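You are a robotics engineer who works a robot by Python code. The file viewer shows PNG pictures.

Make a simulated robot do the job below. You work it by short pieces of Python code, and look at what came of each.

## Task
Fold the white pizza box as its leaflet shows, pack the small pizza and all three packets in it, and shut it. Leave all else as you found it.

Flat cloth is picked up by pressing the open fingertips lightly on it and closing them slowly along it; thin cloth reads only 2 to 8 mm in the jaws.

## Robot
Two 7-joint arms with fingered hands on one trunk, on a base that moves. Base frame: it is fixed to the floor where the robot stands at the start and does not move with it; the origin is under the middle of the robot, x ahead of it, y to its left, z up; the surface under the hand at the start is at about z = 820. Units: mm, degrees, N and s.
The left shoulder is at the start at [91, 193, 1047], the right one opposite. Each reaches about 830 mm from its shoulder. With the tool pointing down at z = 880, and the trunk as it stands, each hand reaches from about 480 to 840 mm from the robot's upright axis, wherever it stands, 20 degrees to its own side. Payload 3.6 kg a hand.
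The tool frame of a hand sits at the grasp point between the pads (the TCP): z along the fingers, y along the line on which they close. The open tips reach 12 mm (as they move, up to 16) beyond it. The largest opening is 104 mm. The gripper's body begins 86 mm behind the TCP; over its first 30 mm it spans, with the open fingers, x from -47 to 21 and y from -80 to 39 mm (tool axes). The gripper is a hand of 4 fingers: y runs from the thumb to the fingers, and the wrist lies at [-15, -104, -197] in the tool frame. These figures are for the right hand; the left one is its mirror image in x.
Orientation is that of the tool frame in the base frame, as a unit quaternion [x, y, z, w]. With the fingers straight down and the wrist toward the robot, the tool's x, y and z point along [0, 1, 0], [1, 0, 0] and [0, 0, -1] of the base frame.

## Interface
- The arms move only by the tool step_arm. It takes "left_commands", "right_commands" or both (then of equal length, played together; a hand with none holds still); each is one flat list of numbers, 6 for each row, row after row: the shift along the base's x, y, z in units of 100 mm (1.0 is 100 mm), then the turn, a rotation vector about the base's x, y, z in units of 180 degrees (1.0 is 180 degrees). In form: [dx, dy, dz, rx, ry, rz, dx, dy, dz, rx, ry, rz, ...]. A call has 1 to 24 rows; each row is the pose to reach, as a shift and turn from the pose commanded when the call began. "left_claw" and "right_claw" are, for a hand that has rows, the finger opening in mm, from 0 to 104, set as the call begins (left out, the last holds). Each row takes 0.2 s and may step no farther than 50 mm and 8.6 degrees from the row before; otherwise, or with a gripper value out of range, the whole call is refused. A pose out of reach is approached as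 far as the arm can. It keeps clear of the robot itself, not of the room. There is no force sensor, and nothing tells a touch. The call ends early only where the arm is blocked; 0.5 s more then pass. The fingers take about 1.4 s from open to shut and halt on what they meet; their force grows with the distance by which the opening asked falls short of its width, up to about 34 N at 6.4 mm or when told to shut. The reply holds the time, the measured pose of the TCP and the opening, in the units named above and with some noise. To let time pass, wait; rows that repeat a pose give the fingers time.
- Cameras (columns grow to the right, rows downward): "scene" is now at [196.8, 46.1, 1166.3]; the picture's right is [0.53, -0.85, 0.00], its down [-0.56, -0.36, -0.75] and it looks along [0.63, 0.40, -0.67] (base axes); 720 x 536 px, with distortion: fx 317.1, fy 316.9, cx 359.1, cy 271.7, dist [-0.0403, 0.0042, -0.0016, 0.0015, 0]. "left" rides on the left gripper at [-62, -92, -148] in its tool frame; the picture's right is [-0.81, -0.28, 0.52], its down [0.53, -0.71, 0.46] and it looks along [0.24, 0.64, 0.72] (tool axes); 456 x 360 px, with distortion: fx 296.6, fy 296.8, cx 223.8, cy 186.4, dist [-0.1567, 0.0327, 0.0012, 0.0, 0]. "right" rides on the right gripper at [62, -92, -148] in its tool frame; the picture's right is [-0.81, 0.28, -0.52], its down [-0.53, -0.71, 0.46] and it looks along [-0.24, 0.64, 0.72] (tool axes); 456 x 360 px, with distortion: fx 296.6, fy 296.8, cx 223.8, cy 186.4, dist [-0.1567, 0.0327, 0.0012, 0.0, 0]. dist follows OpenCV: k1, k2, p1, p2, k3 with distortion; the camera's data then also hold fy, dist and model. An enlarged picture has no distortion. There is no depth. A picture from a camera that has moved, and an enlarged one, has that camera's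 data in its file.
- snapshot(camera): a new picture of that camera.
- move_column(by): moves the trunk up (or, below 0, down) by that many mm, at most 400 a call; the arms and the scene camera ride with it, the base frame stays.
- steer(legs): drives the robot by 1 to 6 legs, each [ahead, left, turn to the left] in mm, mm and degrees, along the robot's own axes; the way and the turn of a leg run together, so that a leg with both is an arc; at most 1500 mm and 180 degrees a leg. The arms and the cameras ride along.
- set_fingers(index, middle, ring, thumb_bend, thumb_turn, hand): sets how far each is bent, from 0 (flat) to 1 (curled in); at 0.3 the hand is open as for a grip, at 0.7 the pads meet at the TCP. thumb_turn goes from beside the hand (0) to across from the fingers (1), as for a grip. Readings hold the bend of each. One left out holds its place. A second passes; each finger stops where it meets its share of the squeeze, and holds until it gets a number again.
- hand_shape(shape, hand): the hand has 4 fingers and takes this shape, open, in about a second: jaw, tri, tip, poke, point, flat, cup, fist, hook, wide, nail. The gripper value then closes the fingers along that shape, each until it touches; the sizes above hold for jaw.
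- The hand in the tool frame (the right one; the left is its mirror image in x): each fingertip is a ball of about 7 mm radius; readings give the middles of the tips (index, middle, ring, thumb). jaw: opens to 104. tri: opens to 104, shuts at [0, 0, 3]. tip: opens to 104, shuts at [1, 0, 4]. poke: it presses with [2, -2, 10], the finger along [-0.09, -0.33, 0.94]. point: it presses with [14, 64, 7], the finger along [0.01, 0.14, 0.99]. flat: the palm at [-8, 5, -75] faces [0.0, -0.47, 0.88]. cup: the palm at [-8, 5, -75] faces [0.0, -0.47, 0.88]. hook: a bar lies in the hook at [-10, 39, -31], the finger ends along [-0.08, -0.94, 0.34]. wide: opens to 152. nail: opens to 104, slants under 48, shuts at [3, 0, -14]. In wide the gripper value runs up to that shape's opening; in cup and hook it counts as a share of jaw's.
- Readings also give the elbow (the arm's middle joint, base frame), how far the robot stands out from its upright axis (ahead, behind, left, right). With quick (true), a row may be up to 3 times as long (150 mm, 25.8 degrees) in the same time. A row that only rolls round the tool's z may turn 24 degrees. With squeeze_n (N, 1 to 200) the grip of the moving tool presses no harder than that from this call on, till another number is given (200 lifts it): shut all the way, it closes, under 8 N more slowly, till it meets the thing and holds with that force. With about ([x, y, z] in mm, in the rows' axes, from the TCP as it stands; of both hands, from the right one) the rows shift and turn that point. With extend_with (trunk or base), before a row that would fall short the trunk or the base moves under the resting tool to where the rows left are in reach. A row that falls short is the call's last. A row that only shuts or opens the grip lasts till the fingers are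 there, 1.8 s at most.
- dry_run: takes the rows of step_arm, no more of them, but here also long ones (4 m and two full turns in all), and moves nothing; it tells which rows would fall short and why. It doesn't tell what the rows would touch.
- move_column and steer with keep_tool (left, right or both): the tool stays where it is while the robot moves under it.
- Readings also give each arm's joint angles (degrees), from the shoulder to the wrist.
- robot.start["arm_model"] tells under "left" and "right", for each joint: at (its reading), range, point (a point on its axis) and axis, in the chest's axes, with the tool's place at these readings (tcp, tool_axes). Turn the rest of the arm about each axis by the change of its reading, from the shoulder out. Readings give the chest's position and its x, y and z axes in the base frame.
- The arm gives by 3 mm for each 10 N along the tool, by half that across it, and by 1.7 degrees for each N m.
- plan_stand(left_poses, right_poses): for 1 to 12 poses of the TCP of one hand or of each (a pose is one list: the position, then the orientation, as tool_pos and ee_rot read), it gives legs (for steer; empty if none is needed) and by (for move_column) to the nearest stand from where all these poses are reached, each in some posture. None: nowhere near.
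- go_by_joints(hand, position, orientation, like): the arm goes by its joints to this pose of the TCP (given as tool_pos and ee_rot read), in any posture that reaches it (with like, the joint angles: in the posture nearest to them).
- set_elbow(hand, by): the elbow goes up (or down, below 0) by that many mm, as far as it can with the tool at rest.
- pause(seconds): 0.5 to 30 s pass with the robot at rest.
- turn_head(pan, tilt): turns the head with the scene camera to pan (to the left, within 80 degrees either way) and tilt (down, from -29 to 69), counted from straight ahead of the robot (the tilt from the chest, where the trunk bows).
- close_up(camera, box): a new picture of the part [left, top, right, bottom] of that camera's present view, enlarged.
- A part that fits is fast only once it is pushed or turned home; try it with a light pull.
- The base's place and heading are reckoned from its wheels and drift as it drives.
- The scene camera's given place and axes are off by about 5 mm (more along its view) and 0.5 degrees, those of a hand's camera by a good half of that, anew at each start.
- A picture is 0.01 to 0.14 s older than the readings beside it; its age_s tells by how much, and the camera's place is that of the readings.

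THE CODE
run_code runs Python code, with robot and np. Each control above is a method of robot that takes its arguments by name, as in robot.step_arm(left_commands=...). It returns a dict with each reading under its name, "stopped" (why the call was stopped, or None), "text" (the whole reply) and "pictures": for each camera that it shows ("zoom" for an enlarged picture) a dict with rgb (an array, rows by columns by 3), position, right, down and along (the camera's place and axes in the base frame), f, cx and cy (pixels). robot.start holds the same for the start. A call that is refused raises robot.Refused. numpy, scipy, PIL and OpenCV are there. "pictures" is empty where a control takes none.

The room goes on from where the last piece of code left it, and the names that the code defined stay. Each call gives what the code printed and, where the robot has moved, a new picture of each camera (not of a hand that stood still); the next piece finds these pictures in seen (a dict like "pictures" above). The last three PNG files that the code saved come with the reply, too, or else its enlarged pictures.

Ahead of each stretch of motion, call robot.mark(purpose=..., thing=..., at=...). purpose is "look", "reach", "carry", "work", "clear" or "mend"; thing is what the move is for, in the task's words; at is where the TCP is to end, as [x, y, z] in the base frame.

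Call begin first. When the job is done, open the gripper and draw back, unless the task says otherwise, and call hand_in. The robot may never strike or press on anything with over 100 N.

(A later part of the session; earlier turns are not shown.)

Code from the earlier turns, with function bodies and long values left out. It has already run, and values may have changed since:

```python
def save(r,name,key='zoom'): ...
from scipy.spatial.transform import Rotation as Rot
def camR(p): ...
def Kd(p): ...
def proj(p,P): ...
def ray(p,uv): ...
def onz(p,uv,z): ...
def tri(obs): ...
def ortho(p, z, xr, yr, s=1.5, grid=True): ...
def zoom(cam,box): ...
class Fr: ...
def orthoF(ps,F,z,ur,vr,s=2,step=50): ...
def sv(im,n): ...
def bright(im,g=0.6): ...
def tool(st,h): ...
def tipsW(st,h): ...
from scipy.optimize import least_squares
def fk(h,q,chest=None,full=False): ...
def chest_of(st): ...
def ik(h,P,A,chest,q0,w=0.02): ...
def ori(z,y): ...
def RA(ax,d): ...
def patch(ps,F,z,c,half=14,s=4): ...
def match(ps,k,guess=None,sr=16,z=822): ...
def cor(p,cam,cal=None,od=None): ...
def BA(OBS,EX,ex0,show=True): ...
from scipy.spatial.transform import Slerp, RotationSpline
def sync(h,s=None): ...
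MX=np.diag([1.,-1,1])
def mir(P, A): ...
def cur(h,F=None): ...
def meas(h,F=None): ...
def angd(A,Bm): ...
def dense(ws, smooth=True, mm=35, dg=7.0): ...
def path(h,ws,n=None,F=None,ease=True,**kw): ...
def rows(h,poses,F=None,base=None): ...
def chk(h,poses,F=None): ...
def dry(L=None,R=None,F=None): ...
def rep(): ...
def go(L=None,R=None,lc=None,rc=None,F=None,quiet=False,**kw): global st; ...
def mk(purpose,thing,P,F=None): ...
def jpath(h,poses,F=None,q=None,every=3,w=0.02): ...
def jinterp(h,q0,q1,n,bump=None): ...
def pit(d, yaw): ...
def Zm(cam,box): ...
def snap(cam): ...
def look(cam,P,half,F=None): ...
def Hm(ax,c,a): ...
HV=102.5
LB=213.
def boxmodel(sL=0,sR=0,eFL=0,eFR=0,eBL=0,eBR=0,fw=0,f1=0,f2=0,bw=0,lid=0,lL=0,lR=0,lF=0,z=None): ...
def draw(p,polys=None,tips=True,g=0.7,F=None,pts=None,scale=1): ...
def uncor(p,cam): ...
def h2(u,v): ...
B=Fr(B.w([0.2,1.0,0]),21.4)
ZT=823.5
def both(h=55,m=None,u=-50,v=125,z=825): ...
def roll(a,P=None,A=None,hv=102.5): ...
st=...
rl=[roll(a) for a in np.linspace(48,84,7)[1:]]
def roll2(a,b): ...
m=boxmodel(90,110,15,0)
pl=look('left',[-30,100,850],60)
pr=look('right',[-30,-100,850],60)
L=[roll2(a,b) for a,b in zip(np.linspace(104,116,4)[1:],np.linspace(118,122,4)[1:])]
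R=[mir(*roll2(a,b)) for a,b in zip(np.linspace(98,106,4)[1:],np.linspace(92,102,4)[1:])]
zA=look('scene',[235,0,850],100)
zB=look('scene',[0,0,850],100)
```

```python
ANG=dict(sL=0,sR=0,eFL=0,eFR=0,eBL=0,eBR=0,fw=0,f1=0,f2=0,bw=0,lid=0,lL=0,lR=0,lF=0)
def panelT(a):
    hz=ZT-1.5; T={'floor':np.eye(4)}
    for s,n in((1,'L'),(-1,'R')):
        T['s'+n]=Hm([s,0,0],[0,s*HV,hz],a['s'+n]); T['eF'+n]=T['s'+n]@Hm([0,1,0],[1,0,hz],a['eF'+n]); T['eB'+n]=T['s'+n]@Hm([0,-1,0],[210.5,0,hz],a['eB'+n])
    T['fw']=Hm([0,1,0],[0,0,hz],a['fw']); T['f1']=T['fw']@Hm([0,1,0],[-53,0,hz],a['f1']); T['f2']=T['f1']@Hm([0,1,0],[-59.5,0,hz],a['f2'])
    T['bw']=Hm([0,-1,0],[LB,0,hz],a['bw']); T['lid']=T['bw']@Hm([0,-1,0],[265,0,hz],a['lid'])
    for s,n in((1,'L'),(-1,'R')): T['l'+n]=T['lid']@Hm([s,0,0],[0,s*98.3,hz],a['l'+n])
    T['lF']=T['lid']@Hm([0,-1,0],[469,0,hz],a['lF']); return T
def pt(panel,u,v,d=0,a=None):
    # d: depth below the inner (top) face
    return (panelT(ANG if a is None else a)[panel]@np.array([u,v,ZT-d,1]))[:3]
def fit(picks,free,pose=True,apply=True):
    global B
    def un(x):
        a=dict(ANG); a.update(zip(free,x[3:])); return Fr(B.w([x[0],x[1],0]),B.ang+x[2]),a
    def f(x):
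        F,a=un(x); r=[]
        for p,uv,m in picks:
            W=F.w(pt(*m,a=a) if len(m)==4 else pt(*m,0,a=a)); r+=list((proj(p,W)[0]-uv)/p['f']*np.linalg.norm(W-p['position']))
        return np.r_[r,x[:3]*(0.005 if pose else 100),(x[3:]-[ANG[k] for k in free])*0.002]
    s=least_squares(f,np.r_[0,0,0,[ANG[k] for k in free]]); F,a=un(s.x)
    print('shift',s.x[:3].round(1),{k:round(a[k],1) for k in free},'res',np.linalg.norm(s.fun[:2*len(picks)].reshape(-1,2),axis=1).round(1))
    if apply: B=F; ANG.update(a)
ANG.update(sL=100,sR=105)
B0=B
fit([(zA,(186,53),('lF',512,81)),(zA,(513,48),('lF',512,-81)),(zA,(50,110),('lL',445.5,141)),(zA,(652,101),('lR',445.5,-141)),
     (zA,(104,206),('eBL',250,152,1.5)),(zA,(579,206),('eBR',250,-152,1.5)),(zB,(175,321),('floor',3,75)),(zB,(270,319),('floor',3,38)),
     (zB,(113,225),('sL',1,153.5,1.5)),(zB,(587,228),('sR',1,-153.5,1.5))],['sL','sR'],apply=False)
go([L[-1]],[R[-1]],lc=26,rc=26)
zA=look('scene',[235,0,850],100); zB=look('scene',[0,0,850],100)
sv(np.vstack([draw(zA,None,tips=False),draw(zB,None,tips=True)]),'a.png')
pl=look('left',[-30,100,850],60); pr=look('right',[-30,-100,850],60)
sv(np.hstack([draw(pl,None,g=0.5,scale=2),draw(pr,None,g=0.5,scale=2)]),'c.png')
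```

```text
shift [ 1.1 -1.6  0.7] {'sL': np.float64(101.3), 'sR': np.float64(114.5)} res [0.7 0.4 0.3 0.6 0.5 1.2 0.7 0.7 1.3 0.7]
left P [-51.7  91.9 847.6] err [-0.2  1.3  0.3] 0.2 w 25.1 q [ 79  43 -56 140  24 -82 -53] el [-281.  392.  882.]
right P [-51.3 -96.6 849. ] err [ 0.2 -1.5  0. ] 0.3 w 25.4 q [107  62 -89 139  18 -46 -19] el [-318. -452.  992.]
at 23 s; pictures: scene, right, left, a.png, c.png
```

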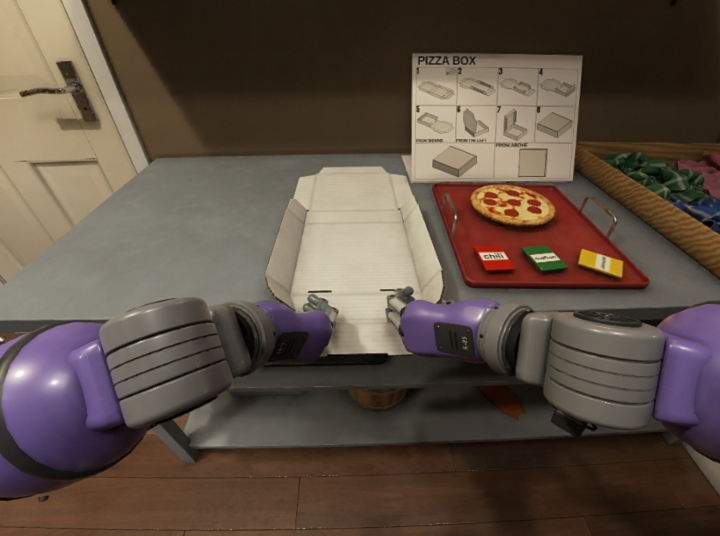

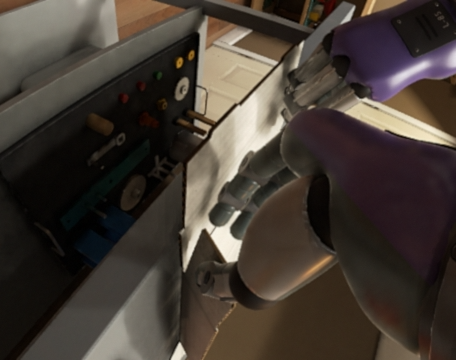

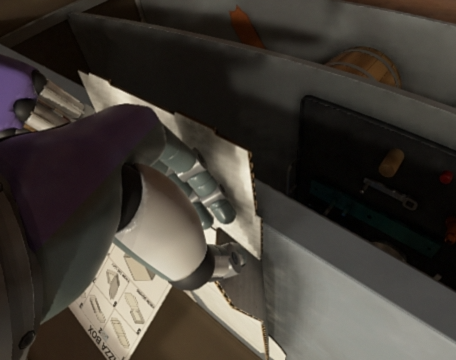

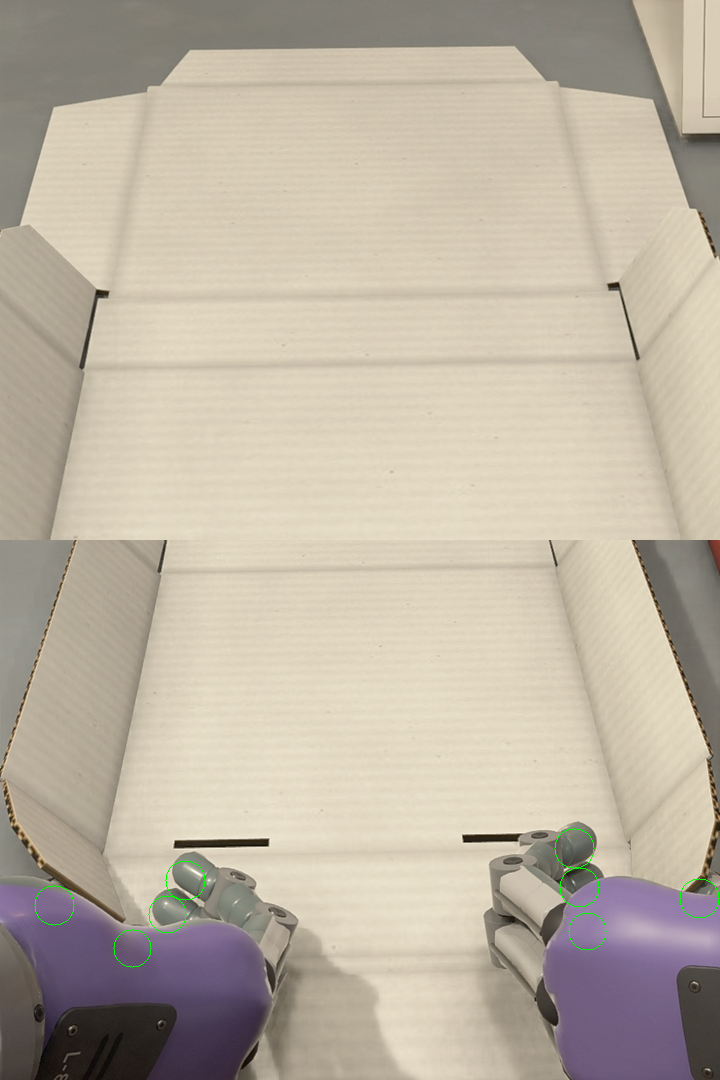

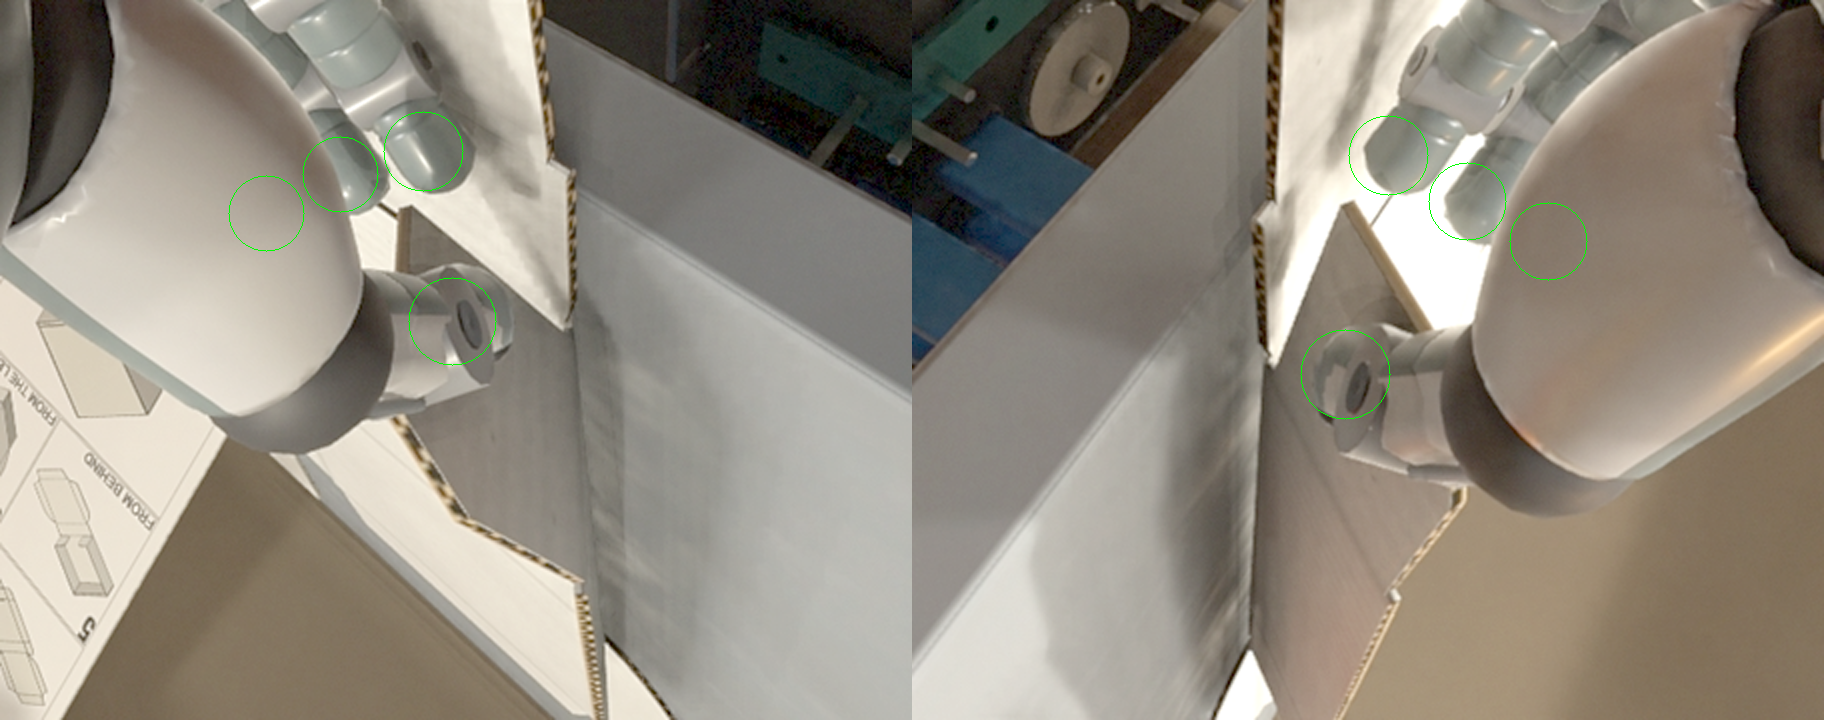

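```python
zL=look('scene',[240,120,845],50); zR=look('scene',[240,-120,845],50)
zL2=look('scene',[-10,120,845],50); zR2=look('scene',[-10,-120,845],50)
sv(np.vstack([np.hstack([draw(zL,tips=False),draw(zR,tips=False)]),np.hstack([draw(zL2),draw(zR2)])]),'a.png')
```

```text
at 23 s; pictures: a.png
```

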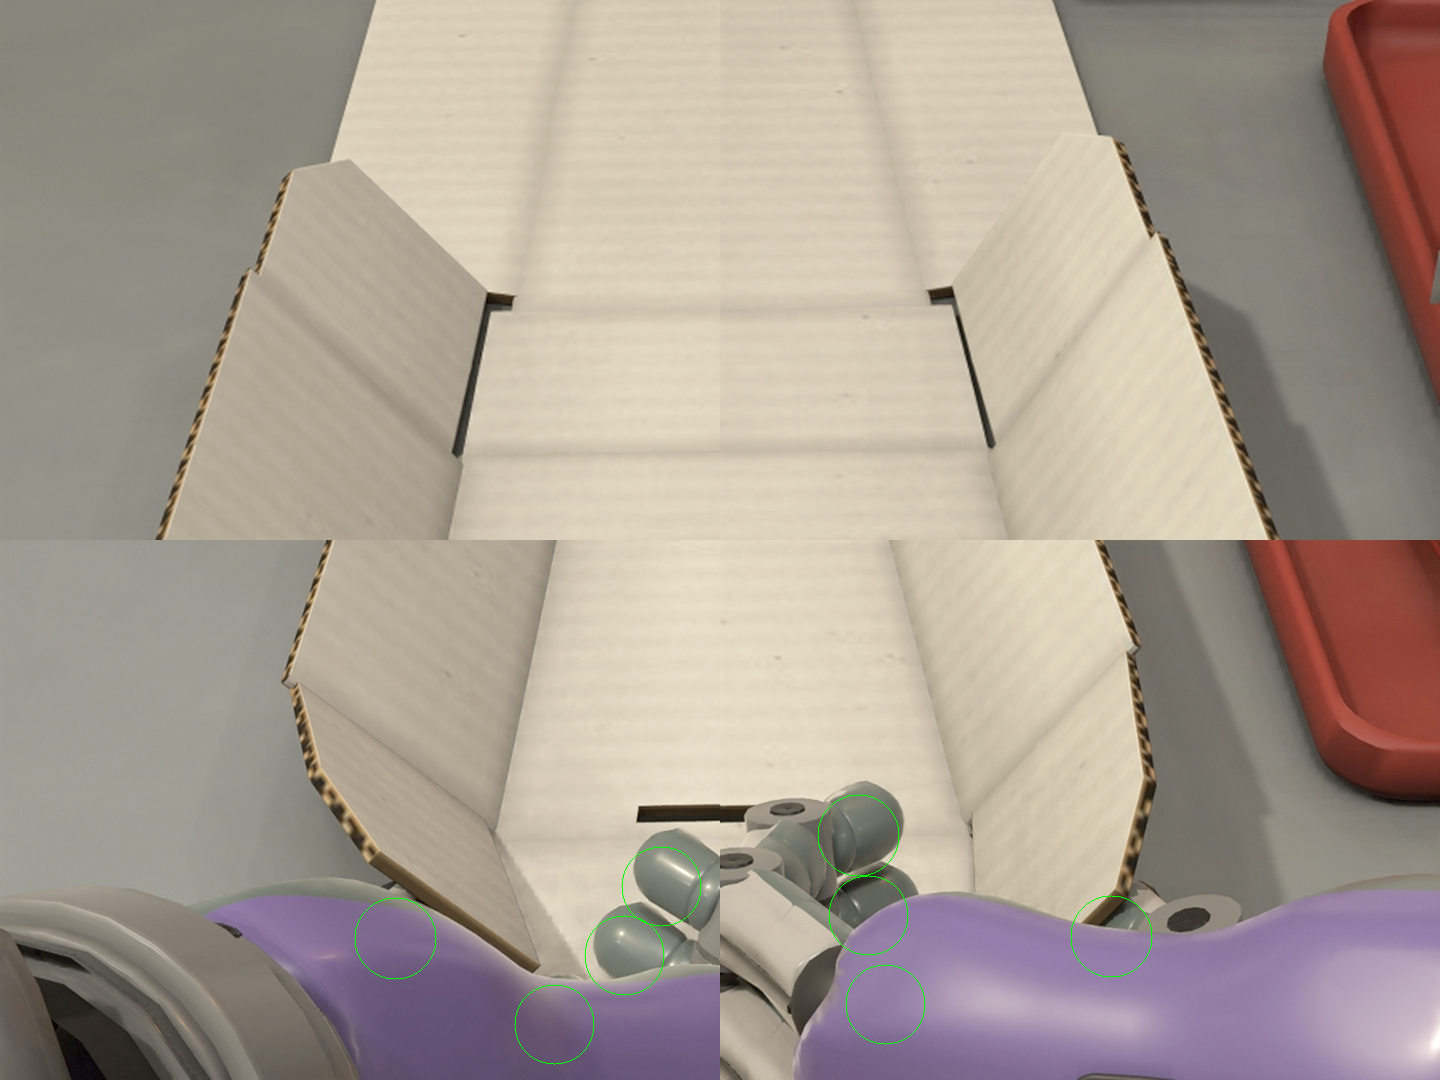

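```python
ANG.update(sL=55,sR=60,eFL=30,eFR=20)
fit([(zA,(190,50),('lF',512,81)),(zA,(515,46),('lF',512,-81)),(zA,(53,107),('lL',445.5,141)),(zA,(653,99),('lR',445.5,-141)),
     (zL,(251,268),('sL',210.5,153.5)),(zR,(437,233),('sR',210.5,-153.5)),(zL,(350,160),('eBL',270,142)),(zR,(343,133),('eBR',270,-142)),
     (zL2,(292,139),('sL',1,153.5)),(zR2,(412,107),('sR',1,-153.5)),(zL2,(637,282),('floor',3,75)),
     (zL2,(377,313),('eFL',-58,142)),(zR2,(402,350),('eFR',-58,-142))],['sL','sR','eFL','eFR','eBL','eBR'])
print([B.l(tipsW(st,h)) for h in('left','right')])
sv(draw(look('scene',[80,0,840],190),boxmodel(**ANG)),'b.png')
```

```text
shift [ 6.4 -1.2  0.5] {'sL': np.float64(49.2), 'sR': np.float64(58.5), 'eFL': np.float64(25.6), 'eFR': np.float64(10.2), 'eBL': np.float64(-0.6), 'eBR': np.float64(-0.2)} res [1.2 1.  1.4 0.9 0.7 0.8 2.1 1.8 1.8 1.6 0.8 1.  1.8]
[array([[-57. ,  83.2, 833.3],
       [-50.4,  70.5, 843.1],
       [-46.5,  63.3, 856.1],
       [-55.2, 107.5, 853.8]]), array([[ -57.6,  -76.6,  837.8],
       [ -50.8,  -73.1,  852.9],
       [ -47.4,  -70.3,  868.7],
       [ -55.9, -113.9,  851.8]])]
at 23 s; pictures: b.png
```

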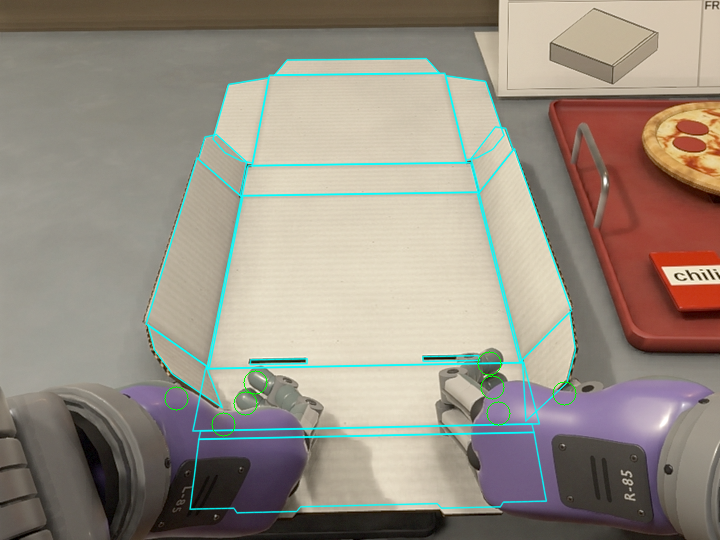

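```python
TIP={'left':np.array([-14,63,0.]),'right':np.array([14,63,0.])}
def down(yaw=0,pitch=0,rollin=0):
    # left hand: fingers down, y ahead; pitch>0 swings the fingers ahead; rollin>0 swings them inward; yaw>0 turns y inward
    return RA([1,0,0],-rollin)@RA([0,0,1],-yaw)@RA([0,1,0],-pitch)@ori([0,0,-1],[1,0,0])
def tipL(P,A): return np.array(P,float)-A@TIP['left'],A
ch=chest_of(st); print(B.l(ch[0]))
def test(P,A,du=0,dz=0,q0=(80,60,-40,100,60,-70,0),h='left'):
    c=(ch[0]+B.R@np.array([du,0,dz]),ch[1]); q,e,er=ik(h,B.w(P),B.R@A,c,q0,0.03)
    return f"{q.round()} {e:.0f} {er:.0f} el {B.l(fk(h,q,c,True)[2][3]).round()}"
for du,dz in((0,0),(0,100),(80,100),(80,150)):
    print(du,dz)
    for P in((100,140,850),(100,72,850),(-45,115,850),(256,115,850),(220,57,850),(105,0,830)):
        print('  ',P,test(*tipL(P,down(20,-10,15)),du,dz))
```

```text
[-494.1   13.8 1057.8]
0 0
   (100, 140, 850) [ 93.  42. -39.  91.  69. -81.  18.] 0 0 el [-248.  393.  934.]
   (100, 72, 850) [ 95.  34. -43.  92.  62. -82.  26.] 0 0 el [-225.  356.  927.]
   (-45, 115, 850) [ 81.  57. -36. 128.  70. -81.  41.] 0 0 el [-319.  454.  932.]
   (256, 115, 850) [121.   9. -41.  12.  65. -66. -19.] 6 2 el [-160.  225. 1045.]
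   (220, 57, 850) [111.  14. -44.  43.  61. -73.   2.] 0 0 el [-168.  253.  989.]
   (105, 0, 830) [ 95.  24. -46.  88.  55. -81.  30.] 0 0 el [-206.  306.  915.]
0 100
   (100, 140, 850) [ 83.  41. -41.  87.  64. -70.  13.] 0 0 el [-270.  389.  993.]
   (100, 72, 850) [ 84.  33. -44.  89.  57. -71.  21.] 0 0 el [-249.  353.  983.]
   (-45, 115, 850) [ 65.  56. -38. 124.  57. -69.  36.] 0 0 el [-351.  450.  992.]
   (256, 115, 850) [112.   8. -40.  11.  66. -57. -24.] 11 3 el [-164.  223. 1094.]
   (220, 57, 850) [103.  12. -44.  36.  61. -63.  -5.] 0 0 el [-177.  241. 1049.]
   (105, 0, 830) [ 85.  23. -47.  84.  49. -70.  26.] 0 0 el [-232.  302.  970.]
80 100
   (100, 140, 850) [ 73.  52. -39. 109.  63. -69.  25.] 0 0 el [-243.  435.  993.]
   (100, 72, 850) [ 75.  42. -42. 110.  54. -74.  32.] 0 0 el [-213.  393.  970.]
   (-45, 115, 850) [ 55.  66. -36. 141.  52. -65.  47.] 0 0 el [-317.  483. 1021.]
   (256, 115, 850) [ 94.  27. -43.  61.  63. -68.   2.] 0 0 el [-133.  321. 1013.]
   (220, 57, 850) [ 90.  26. -45.  76.  57. -70.  16.] 0 0 el [-143.  320.  994.]
   (105, 0, 830) [ 76.  30. -47. 105.  44. -76.  37.] 0 0 el [-191.  336.  945.]
80 150
   (100, 140, 850) [ 68.  50. -40. 105.  59. -63.  22.] 0 0 el [-253.  428. 1025.]
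   (100, 72, 850) [ 70.  40. -43. 106.  50. -68.  29.] 0 0 el [-228.  387. 1001.]
   (-45, 115, 850) [ 46.  63. -37. 136.  44. -60.  44.] 0 0 el [-332.  473. 1045.]
   (256, 115, 850) [ 91.  25. -43.  56.  63. -62.  -2.] 0 0 el [-138.  311. 1047.]
   (220, 57, 850) [ 86.  25. -46.  71.  55. -64.  13.] 0 0 el [-152.  312. 1026.]
   (105, 0, 830) [ 71.  28. -47. 101.  41. -70.  33.] 0 0 el [-207.  331.  977.]
at 23 s; pictures: none, as the robot has not moved
```

```python
AW=down(20,-8,15)
PL,AL=cur('left'); PR,AR=cur('right')
def slerp(A,Bm,t): return Slerp([0,1],Rot.from_matrix([A,Bm]))([t]).as_matrix()[0]
eL=tipL((90,160,905),AW); eR=mir(*tipL((90,156,905),AW))
Lp=path('left',[(PL+[-18,4,12],AL),(PL+[-15,30,65],slerp(AL,eL[1],0.3)),eL],n=16)
Rp=path('right',[(PR+[-18,-4,12],AR),(PR+[-15,-30,65],slerp(AR,eR[1],0.3)),eR],n=16)
print(chk('left',Lp),chk('right',Rp)); dry(Lp,Rp)
```

```text
[24.4  8.7] [23.7  7.9]
every row is in reach
left fingertips at the last pose, as now bent (base frame): [[321.0, 504.0, 902.0], [326.0, 520.0, 897.0], [325.0, 537.0, 896.0], [290.0, 509.0, 903.0]]
right fingertips at the last pose, as now bent (base frame): [[460.0, 169.0, 901.0], [471.0, 157.0, 897.0], [482.0, 145.0, 897.0], [435.0, 138.0, 903.0]]
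at 23 s; pictures: scene
```

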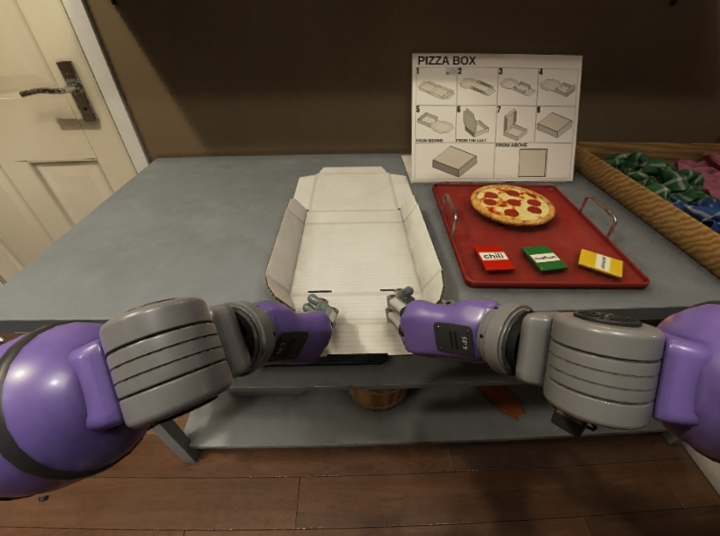

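```python
Lp=path('left',[(PL+[-18,4,12],AL),(PL+[-15,30,65],slerp(AL,eL[1],0.3)),eL],n=18)
Rp=path('right',[(PR+[-18,-4,12],AR),(PR+[-15,-30,65],slerp(AR,eR[1],0.3)),eR],n=18)
mk('reach','white pizza box: side walls',eL[0])
if go(Lp,Rp):
    for h in('left','right'): st=robot.hand_shape(shape='point',hand=h)
print(st['left_fingertips'],st['right_fingertips'],st['left_bend'])
zA=look('scene',[300,0,840],125); zB=look('scene',[-10,0,840],125)
sv(np.vstack([draw(zA,boxmodel(**ANG)),draw(zB,boxmodel(**ANG))]),'a.png')
sv(both(90,None,u=50,v=170,z=940),'b.png')
```

```text
left P [ 36.1 196.3 903.2] err [-0.1  0.7 -1.3] 0.4 w 26.0 q [ 88  33 -17  94  59 -98  12] el [-237.  363.  912.]
right P [  35.4 -191.7  905.8] err [-0.8 -0.1  1.3] 0.1 w 26.6 q [119  53 -72  89  90 -66  17] el [-279. -411. 1040.]
[[-13.8, 62.8, -0.2], [10.1, -6.8, -57.0], [23.9, -8.9, -61.8], [-17.1, 30.8, -27.0]] [[13.8, 63.2, -1.5], [-9.4, -7.0, -54.2], [-24.9, -10.7, -57.2], [19.4, 32.8, -27.7]] [0.29, 1.0, 1.0, 0.98, 0.88]
at 30 s; pictures: scene, right, left, a.png, b.png
```

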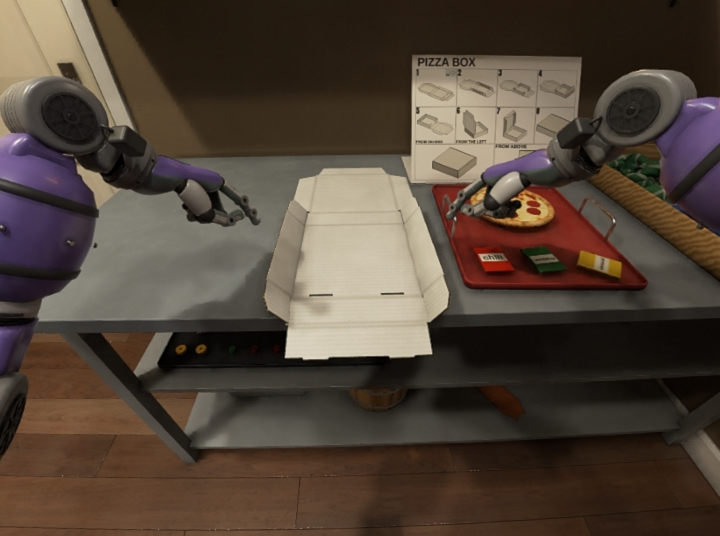

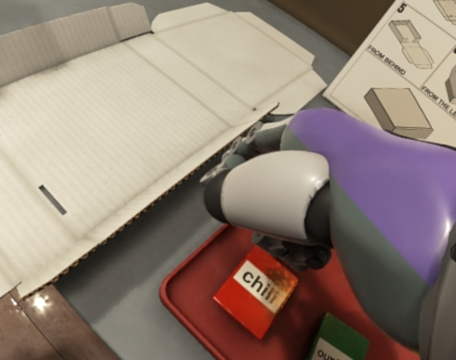

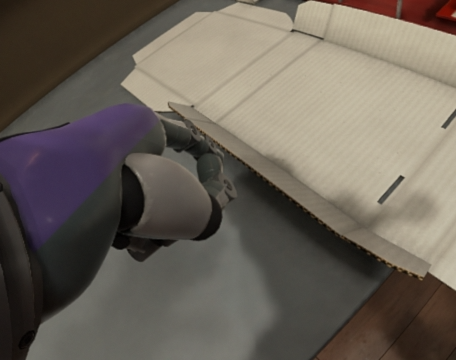

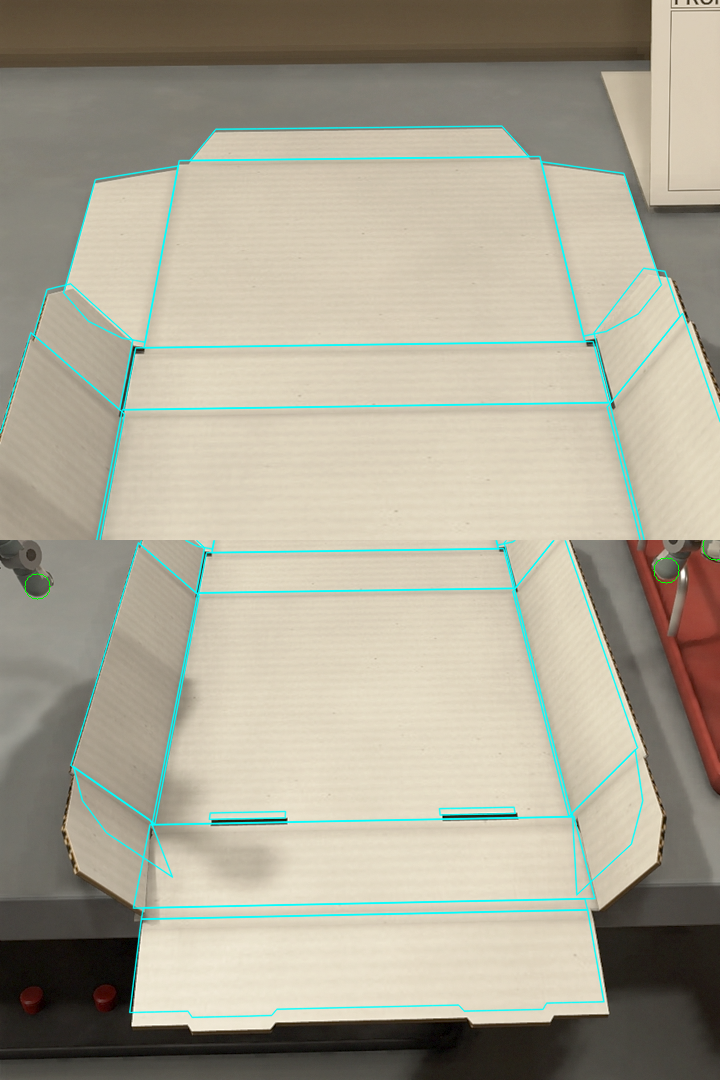

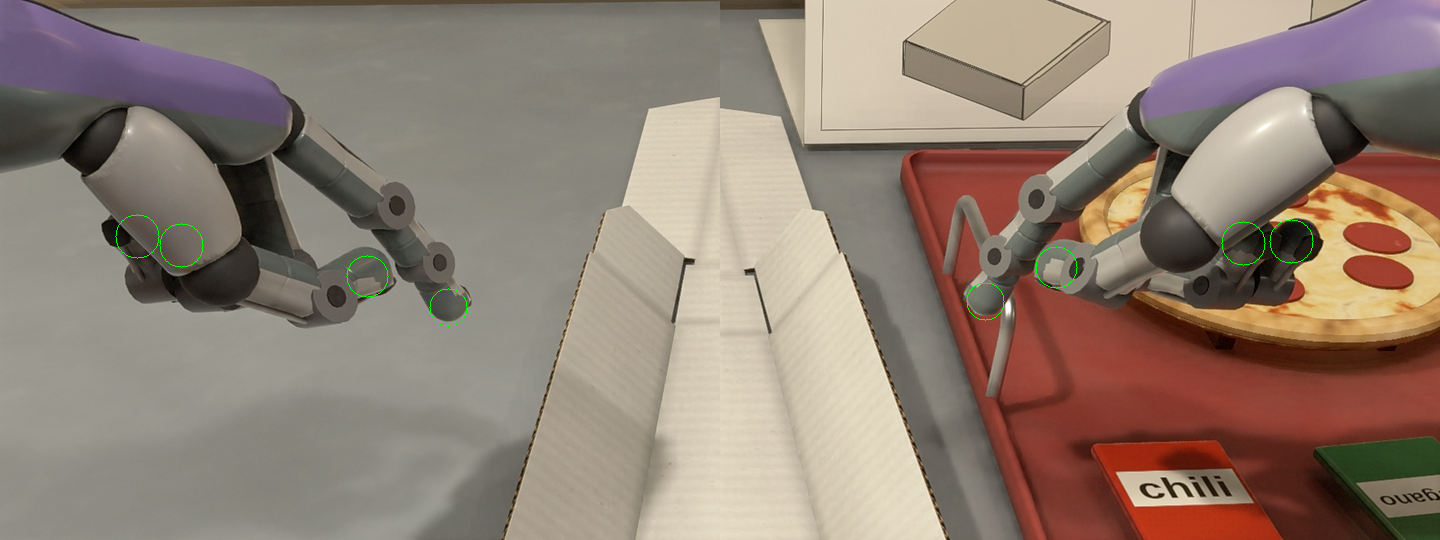

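```python
ANG.update(eFL=3,eFR=0)
fit([(zA,(217,131),('lF',512,81)),(zA,(503,128),('lF',512,-81)),(zA,(96,183),('lL',445.5,141)),(zA,(624,176),('lR',445.5,-141)),
     (zA,(31,337),('sL',210.5,153.5)),(zA,(691,322),('sR',210.5,-153.5)),(zB,(73,229),('sL',1,153.5)),(zB,(645,215),('sR',1,-153.5)),
     (zB,(132,486),('f2',-108.5,96.5)),(zB,(609,475),('f2',-108.5,-96.5)),(zB,(77,330),('eFL',-58,142)),(zB,(660,320),('eFR',-58,-142))],['sL','sR','eFL','eFR'])
sync('left'); sync('right')
def wallball(th,r=41,off=8.5,u=90):
    t=np.radians(th); return np.array([u,HV+r*np.cos(t)+off*np.sin(t),ZT-1.5+r*np.sin(t)-off*np.cos(t)])
arc=[wallball(t) for t in np.linspace(52,146,13)]
pre=[np.array([90,156,872.]),np.array([90,149,851.])]
print(np.array(arc))
def tipR(P,A): return mir(*tipL(P,A))   # given as for the left side, mirrored
Lp=path('left',[tipL(p,AW) for p in pre],n=5)+[tipL(p,AW) for p in arc]
Rp=path('right',[tipR(p,AW) for p in pre],n=5)+[tipR(p,AW) for p in arc]
dry(Lp,Rp)
```

```text
shift [-4.8 -1.3  0.1] {'sL': np.float64(50.3), 'sR': np.float64(56.0), 'eFL': np.float64(6.9), 'eFR': np.float64(0.5)} res [1.1 0.5 0.6 1.  0.7 0.5 1.1 0.5 1.6 1.8 0.6 1.6]
[[ 90.  134.4 849.1]
 [ 90.  130.5 853.2]
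 [ 90.  125.9 856.7]
 [ 90.  121.  859.6]
 [ 90.  115.7 861.7]
 [ 90.  110.2 863.2]
 [ 90.  104.5 863.8]
 [ 90.   98.8 863.7]
 [ 90.   93.1 862.8]
 [ 90.   87.6 861.1]
 [ 90.   82.4 858.8]
 [ 90.   77.6 855.7]
 [ 90.   73.3 852. ]]
every row is in reach
left fingertips at the last pose, as now bent (base frame): [[397.0, 414.0, 853.0], [328.0, 450.0, 906.0], [326.0, 464.0, 907.0], [366.0, 417.0, 881.0]]
right fingertips at the last pose, as now bent (base frame): [[453.0, 278.0, 851.0], [428.0, 204.0, 901.0], [436.0, 191.0, 900.0], [433.0, 256.0, 879.0]]
at 30 s; pictures: scene
```

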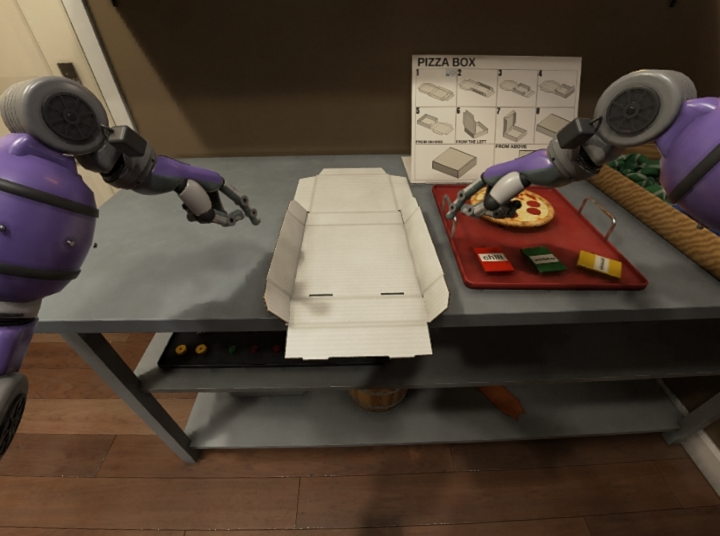

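```python
mk('work','white pizza box: side walls',Lp[-1][0])
go(Lp,Rp)
print(st['left_fingertips'][0],st['right_fingertips'][0])
zA=look('scene',[300,0,840],125); zB=look('scene',[-10,0,840],125)
a=dict(ANG); a.update(sL=146,sR=146)
sv(np.vstack([draw(zA,boxmodel(**a)),draw(zB,boxmodel(**a))]),'a.png')
```

```text
left P [ 36.  110.4 854.6] err [-0.1  1.5  3.1] 1.3 w 0.0 q [ 83  25 -24  99  49 -93  21] el [-231.  321.  875.]
right P [  39.  -112.3  854.5] err [ 2.8 -3.4  3. ] 1.4 w 0.2 q [116  47 -78  95  79 -59  31] el [-252. -391. 1016.]
[-15.8, 64.2, -0.9] [14.8, 64.7, -1.2]
at 35 s; pictures: scene, right, left, a.png
```

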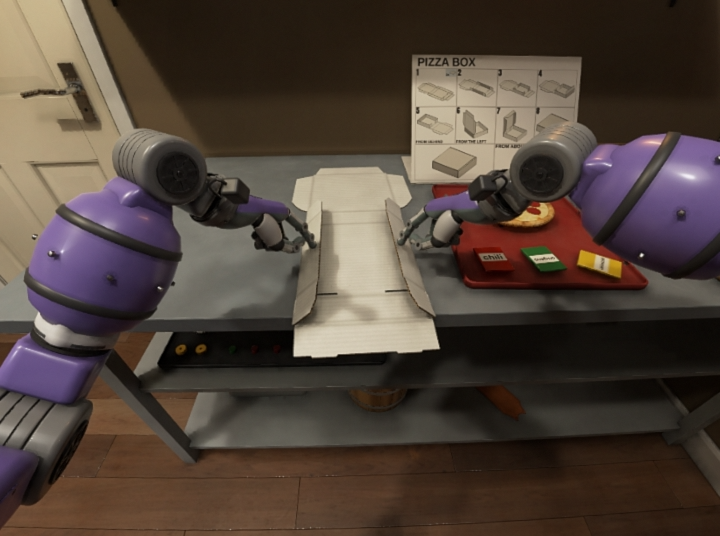

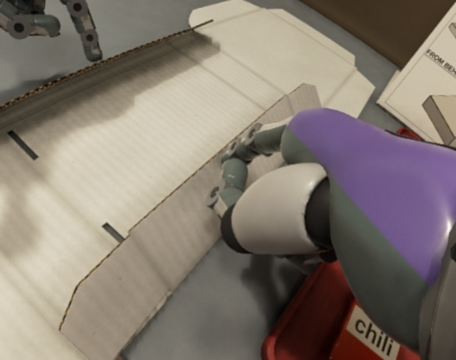

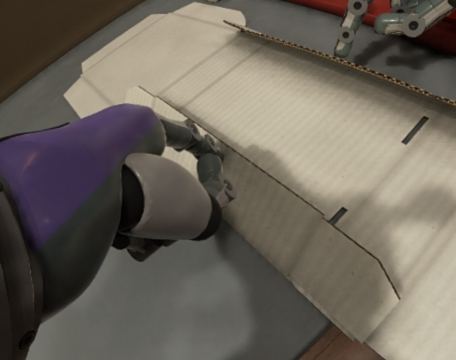

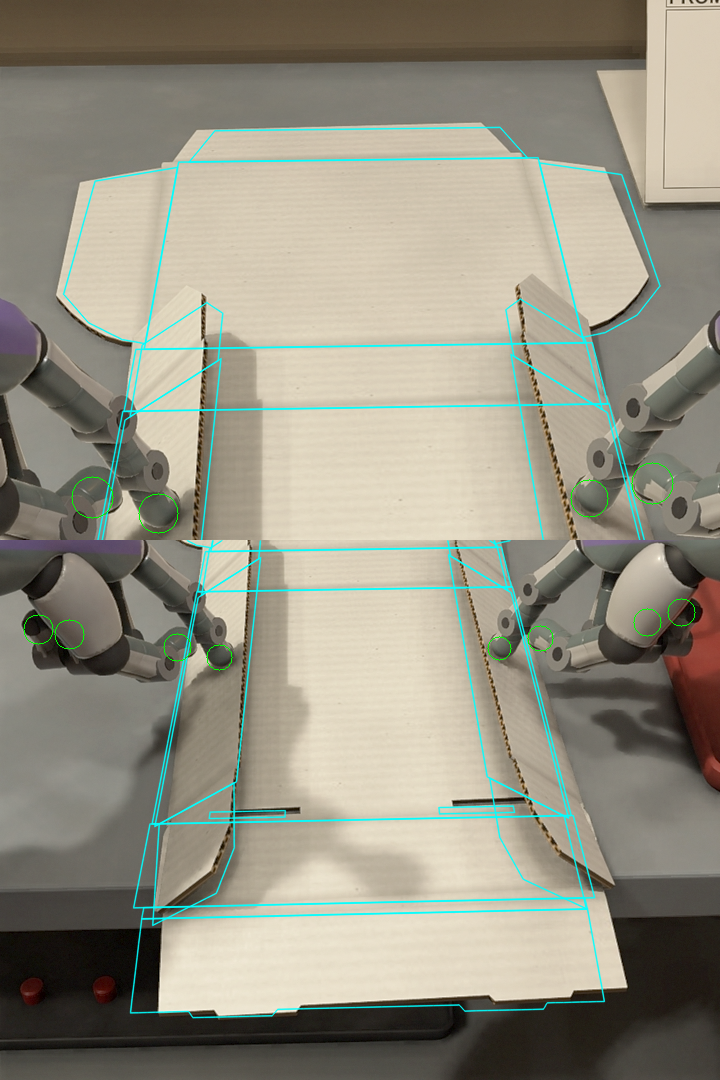

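```python
ANG.update(sL=135,sR=135)
fit([(zA,(197,131),('lF',512,81)),(zA,(481,123),('lF',512,-81)),(zA,(79,183),('lL',445.5,141)),(zA,(604,168),('lR',445.5,-141)),
     (zA,(203,294),('eBL',250,152,3)),(zA,(520,285),('eBR',250,-152,3)),(zB,(233,255),('sL',1,153.5,3)),(zB,(518,236),('sR',1,-153.5,3)),
     (zB,(159,471),('f2',-108.5,96.5)),(zB,(627,448),('f2',-108.5,-96.5)),(zB,(299,268),('floor',7.5,38)),(zB,(453,260),('floor',7.5,-38))],['sL','sR'])
print([B.l(tipsW(st,h))[0] for h in('left','right')],B.ang)
zA=look('scene',[240,0,840],90); zB=look('scene',[0,0,840],90)
sv(np.vstack([draw(zA,boxmodel(**ANG)),draw(zB,boxmodel(**ANG))]),'a.png')
```

```text
shift [ 0.3 -7.2  2. ] {'sL': np.float64(139.9), 'sR': np.float64(138.7)} res [ 1.   1.4  0.9  1.6  3.6  3.2 10.6  7.5  3.2  2.3  1.7  2.4]
[array([ 93.7,  78.1, 856.9]), array([ 92.2, -72.6, 857.3])] 23.977089731515907
at 35 s; pictures: a.png
```

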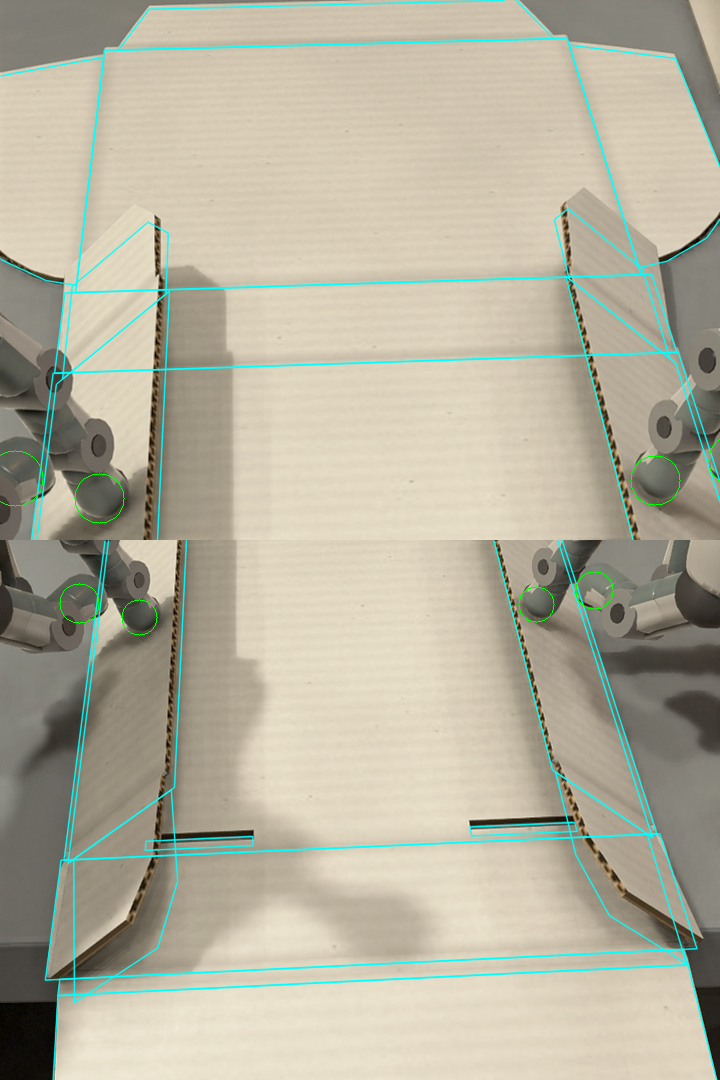

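```python
HD=1.5
def panelT(a):
    hz=ZT-HD; T={'floor':np.eye(4)}
    for s,n in((1,'L'),(-1,'R')):
        T['s'+n]=Hm([s,0,0],[0,s*HV,hz],a['s'+n]); T['eF'+n]=T['s'+n]@Hm([0,1,0],[1,0,hz],a['eF'+n]); T['eB'+n]=T['s'+n]@Hm([0,-1,0],[210.5,0,hz],a['eB'+n])
    T['fw']=Hm([0,1,0],[0,0,hz],a['fw']); T['f1']=T['fw']@Hm([0,1,0],[-53,0,hz],a['f1']); T['f2']=T['f1']@Hm([0,1,0],[-59.5,0,hz],a['f2'])
    T['bw']=Hm([0,-1,0],[LB,0,hz],a['bw']); T['lid']=T['bw']@Hm([0,-1,0],[265,0,hz],a['lid'])
    for s,n in((1,'L'),(-1,'R')): T['l'+n]=T['lid']@Hm([s,0,0],[0,s*98.3,hz],a['l'+n])
    T['lF']=T['lid']@Hm([0,-1,0],[469,0,hz],a['lF']); return T
OUT={'floor':[(0,-HV),(0,HV),(LB,HV),(LB,-HV)],'fw':[(0,-103.5),(0,103.5),(-53,103.5),(-53,-103.5)],'f1':[(-53,-99),(-53,99),(-59.5,99),(-59.5,-99)],
 'f2':[(-59.5,-99),(-59.5,99),(-108.5,96.5),(-108.5,73),(-111.5,71),(-111.5,39),(-108.5,37),(-108.5,-37),(-111.5,-39),(-111.5,-71),(-108.5,-73),(-108.5,-96.5)],
 'bw':[(LB,-102),(LB,102),(265,102),(265,-102)],'lid':[(265,-98.3),(265,98.3),(469,98.3),(469,-98.3)],'lF':[(469,-92.5),(512,-81),(512,81),(469,92.5)]}
for s,n in((1,'L'),(-1,'R')):
    OUT['s'+n]=[(1,s*HV),(1,s*153.5),(210.5,s*153.5),(210.5,s*HV)]
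    OUT['eF'+n]=[(1,s*105.3),(1,s*152),(-38,s*152),(-58,s*142),(-58,s*105.3)]
    OUT['eB'+n]=[(210.5,s*105.3),(210.5,s*152),(250,s*152),(270,s*142),(270,s*105.3)]
    OUT['l'+n]=[(270,s*98.3),(274,s*109),(290,s*126),(318,s*141),(445.5,s*141),(462,s*98.3)]
def bm(d=0,only=None,**kw):
    a=dict(ANG); a.update(kw); T=panelT(a); o={}
    for k,pts in OUT.items():
        if only is None or k in only: o[k]=(np.c_[np.array(pts,float),np.full(len(pts),ZT-d),np.ones(len(pts))]@T[k].T)[:,:3]
    if only is None:
        for s in(1,-1): o['slot%d'%s]=[(3,s*38,ZT),(7.5,s*38,ZT),(7.5,s*75,ZT),(3,s*75,ZT)]
    return o
pk=[(zA,(150,6),('lF',512,81)),(zA,(676,54),('lR',445.5,-141)),(zA,(106,48),('lid',469,98.3)),
    (zA,(157,274),('sL',210.5,153.5,3)),(zA,(571,265),('sR',210.5,-153.5,3)),(zA,(154,218),('eBL',250,152,3)),(zA,(567,201),('eBR',250,-152,3)),
    (zA,(136,204),('eBL',270,142,3)),(zA,(583,187),('eBR',270,-142,3)),(zB,(162,235),('sL',1,153.5,3)),(zB,(560,222),('sR',1,-153.5,3)),
    (zB,(253,290),('floor',7.5,38)),(zB,(470,281),('floor',7.5,-38)),(zB,(129,381),('eFL',-58,142,3)),(zB,(627,353),('eFR',-58,-142,3)),(zB,(50,433),('eFL',-58,105.3,3)),(zB,(701,396),('eFR',-58,-105.3,3))]
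for HD in(3,1.5,0,-1.5): fit(pk,['sL','sR','eFL','eFR'],apply=False)
```

```text
shift [ 4.7 -0.2 -0.1] {'sL': np.float64(134.4), 'sR': np.float64(134.5), 'eFL': np.float64(-1.5), 'eFR': np.float64(-4.9)} res [0.7 0.5 1.2 0.2 2.1 0.7 2.  2.  4.3 1.4 2.6 1.2 1.3 1.4 1.6 2.2 2.4]
shift [ 3.5 -0.2 -0.1] {'sL': np.float64(136.8), 'sR': np.float64(136.8), 'eFL': np.float64(-0.6), 'eFR': np.float64(-3.9)} res [0.3 0.4 0.7 0.3 2.1 1.2 1.7 1.3 3.6 1.4 2.5 0.3 0.6 0.7 0.9 1.9 2.1]
shift [ 2.3 -0.1 -0.1] {'sL': np.float64(139.1), 'sR': np.float64(139.2), 'eFL': np.float64(0.3), 'eFR': np.float64(-3.0)} res [0.4 0.8 0.2 0.8 2.2 1.7 1.6 0.8 3.  1.5 2.6 0.5 0.5 0.  0.3 1.8 1.9]
shift [ 1.1 -0.  -0.1] {'sL': np.float64(141.5), 'sR': np.float64(141.6), 'eFL': np.float64(1.2), 'eFR': np.float64(-2.0)} res [0.8 1.4 0.4 1.4 2.5 2.3 1.7 1.  2.5 1.7 2.6 1.4 1.3 0.7 0.7 2.1 2.1]
at 35 s; pictures: none, as the robot has not moved
```

```python
HD=0.3; fit(pk,['sL','sR','eFL','eFR'])
def wallball(th,r=41,off=10,u=92):
    t=np.radians(th); return np.array([u,HV+r*np.cos(t)+off*np.sin(t),ZT+r*np.sin(t)-off*np.cos(t)])
def tipcmd(h): P,A=cur(h); return P+A@TIP[h]
print(tipcmd('left'),tipcmd('right'),wallball(139),wallball(147))
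AL=cur('left')[1]; AR=cur('right')[1]
def tp(h,P,A): return np.array(P,float)-A@TIP[h],A
d=np.array([0,-2.5,-5.])
go([tp('left',tipcmd('left')+d*k,AL) for k in(0.5,1)],[tp('right',tipcmd('right')+MX@d*k,AR) for k in(0.5,1)])
print([B.l(tipsW(st,h))[0] for h in('left','right')])
zA1=look('scene',[240,0,840],90)
arc=[wallball(t) for t in np.linspace(138,66,7)]
go([tp('left',p,AL) for p in arc],[tp('right',MX@p,AR) for p in arc])
zA=look('scene',[240,0,840],105); zB=look('scene',[0,0,840],105)
sv(np.vstack([draw(zA,bm(sL=90,sR=90)),draw(zB,bm(sL=90,sR=90))]),'a.png'); sv(draw(zA1,bm(3,sL=147,sR=147)),'b.png')
```

```text
shift [ 2.5 -0.1 -0.1] {'sL': np.float64(138.7), 'sR': np.float64(138.7), 'eFL': np.float64(0.2), 'eFR': np.float64(-3.2)} res [0.3 0.7 0.3 0.7 2.2 1.6 1.6 0.8 3.1 1.5 2.6 0.4 0.4 0.2 0.4 1.8 1.9]
[ 89.8  77.6 852. ] [ 85.  -68.9 852. ] [ 92.   78.1 857.9] [ 92.   73.6 854.2]
left P [ 38.3 114.3 852.4] err [1.2 1.8 5.9] 1.6 w 95.8 q [ 83  25 -24  99  49 -92  21] el [-225.  335.  873.]
right P [  32.7 -104.2  853.6] err [ 2.7 -4.   7.1] 2.0 w 0.2 q [116  47 -78  95  79 -58  32] el [-265. -374. 1013.]
[array([ 91.2,  78.4, 854.5]), array([ 89.8, -71.5, 855.7])]
left P [ 40.8 166.  857.8] err [1.4 0.4 1.4] 0.4 w 95.8 q [ 82  30 -20  97  54 -94  16] el [-234.  367.  879.]
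right P [  38.3 -162.6  853.5] err [ 1.3 -0.5 -2.9] 0.2 w 95.8 q [116  51 -77  90  87 -60  19] el [-286. -390. 1017.]
at 38 s; pictures: scene, right, left, a.png, b.png
```

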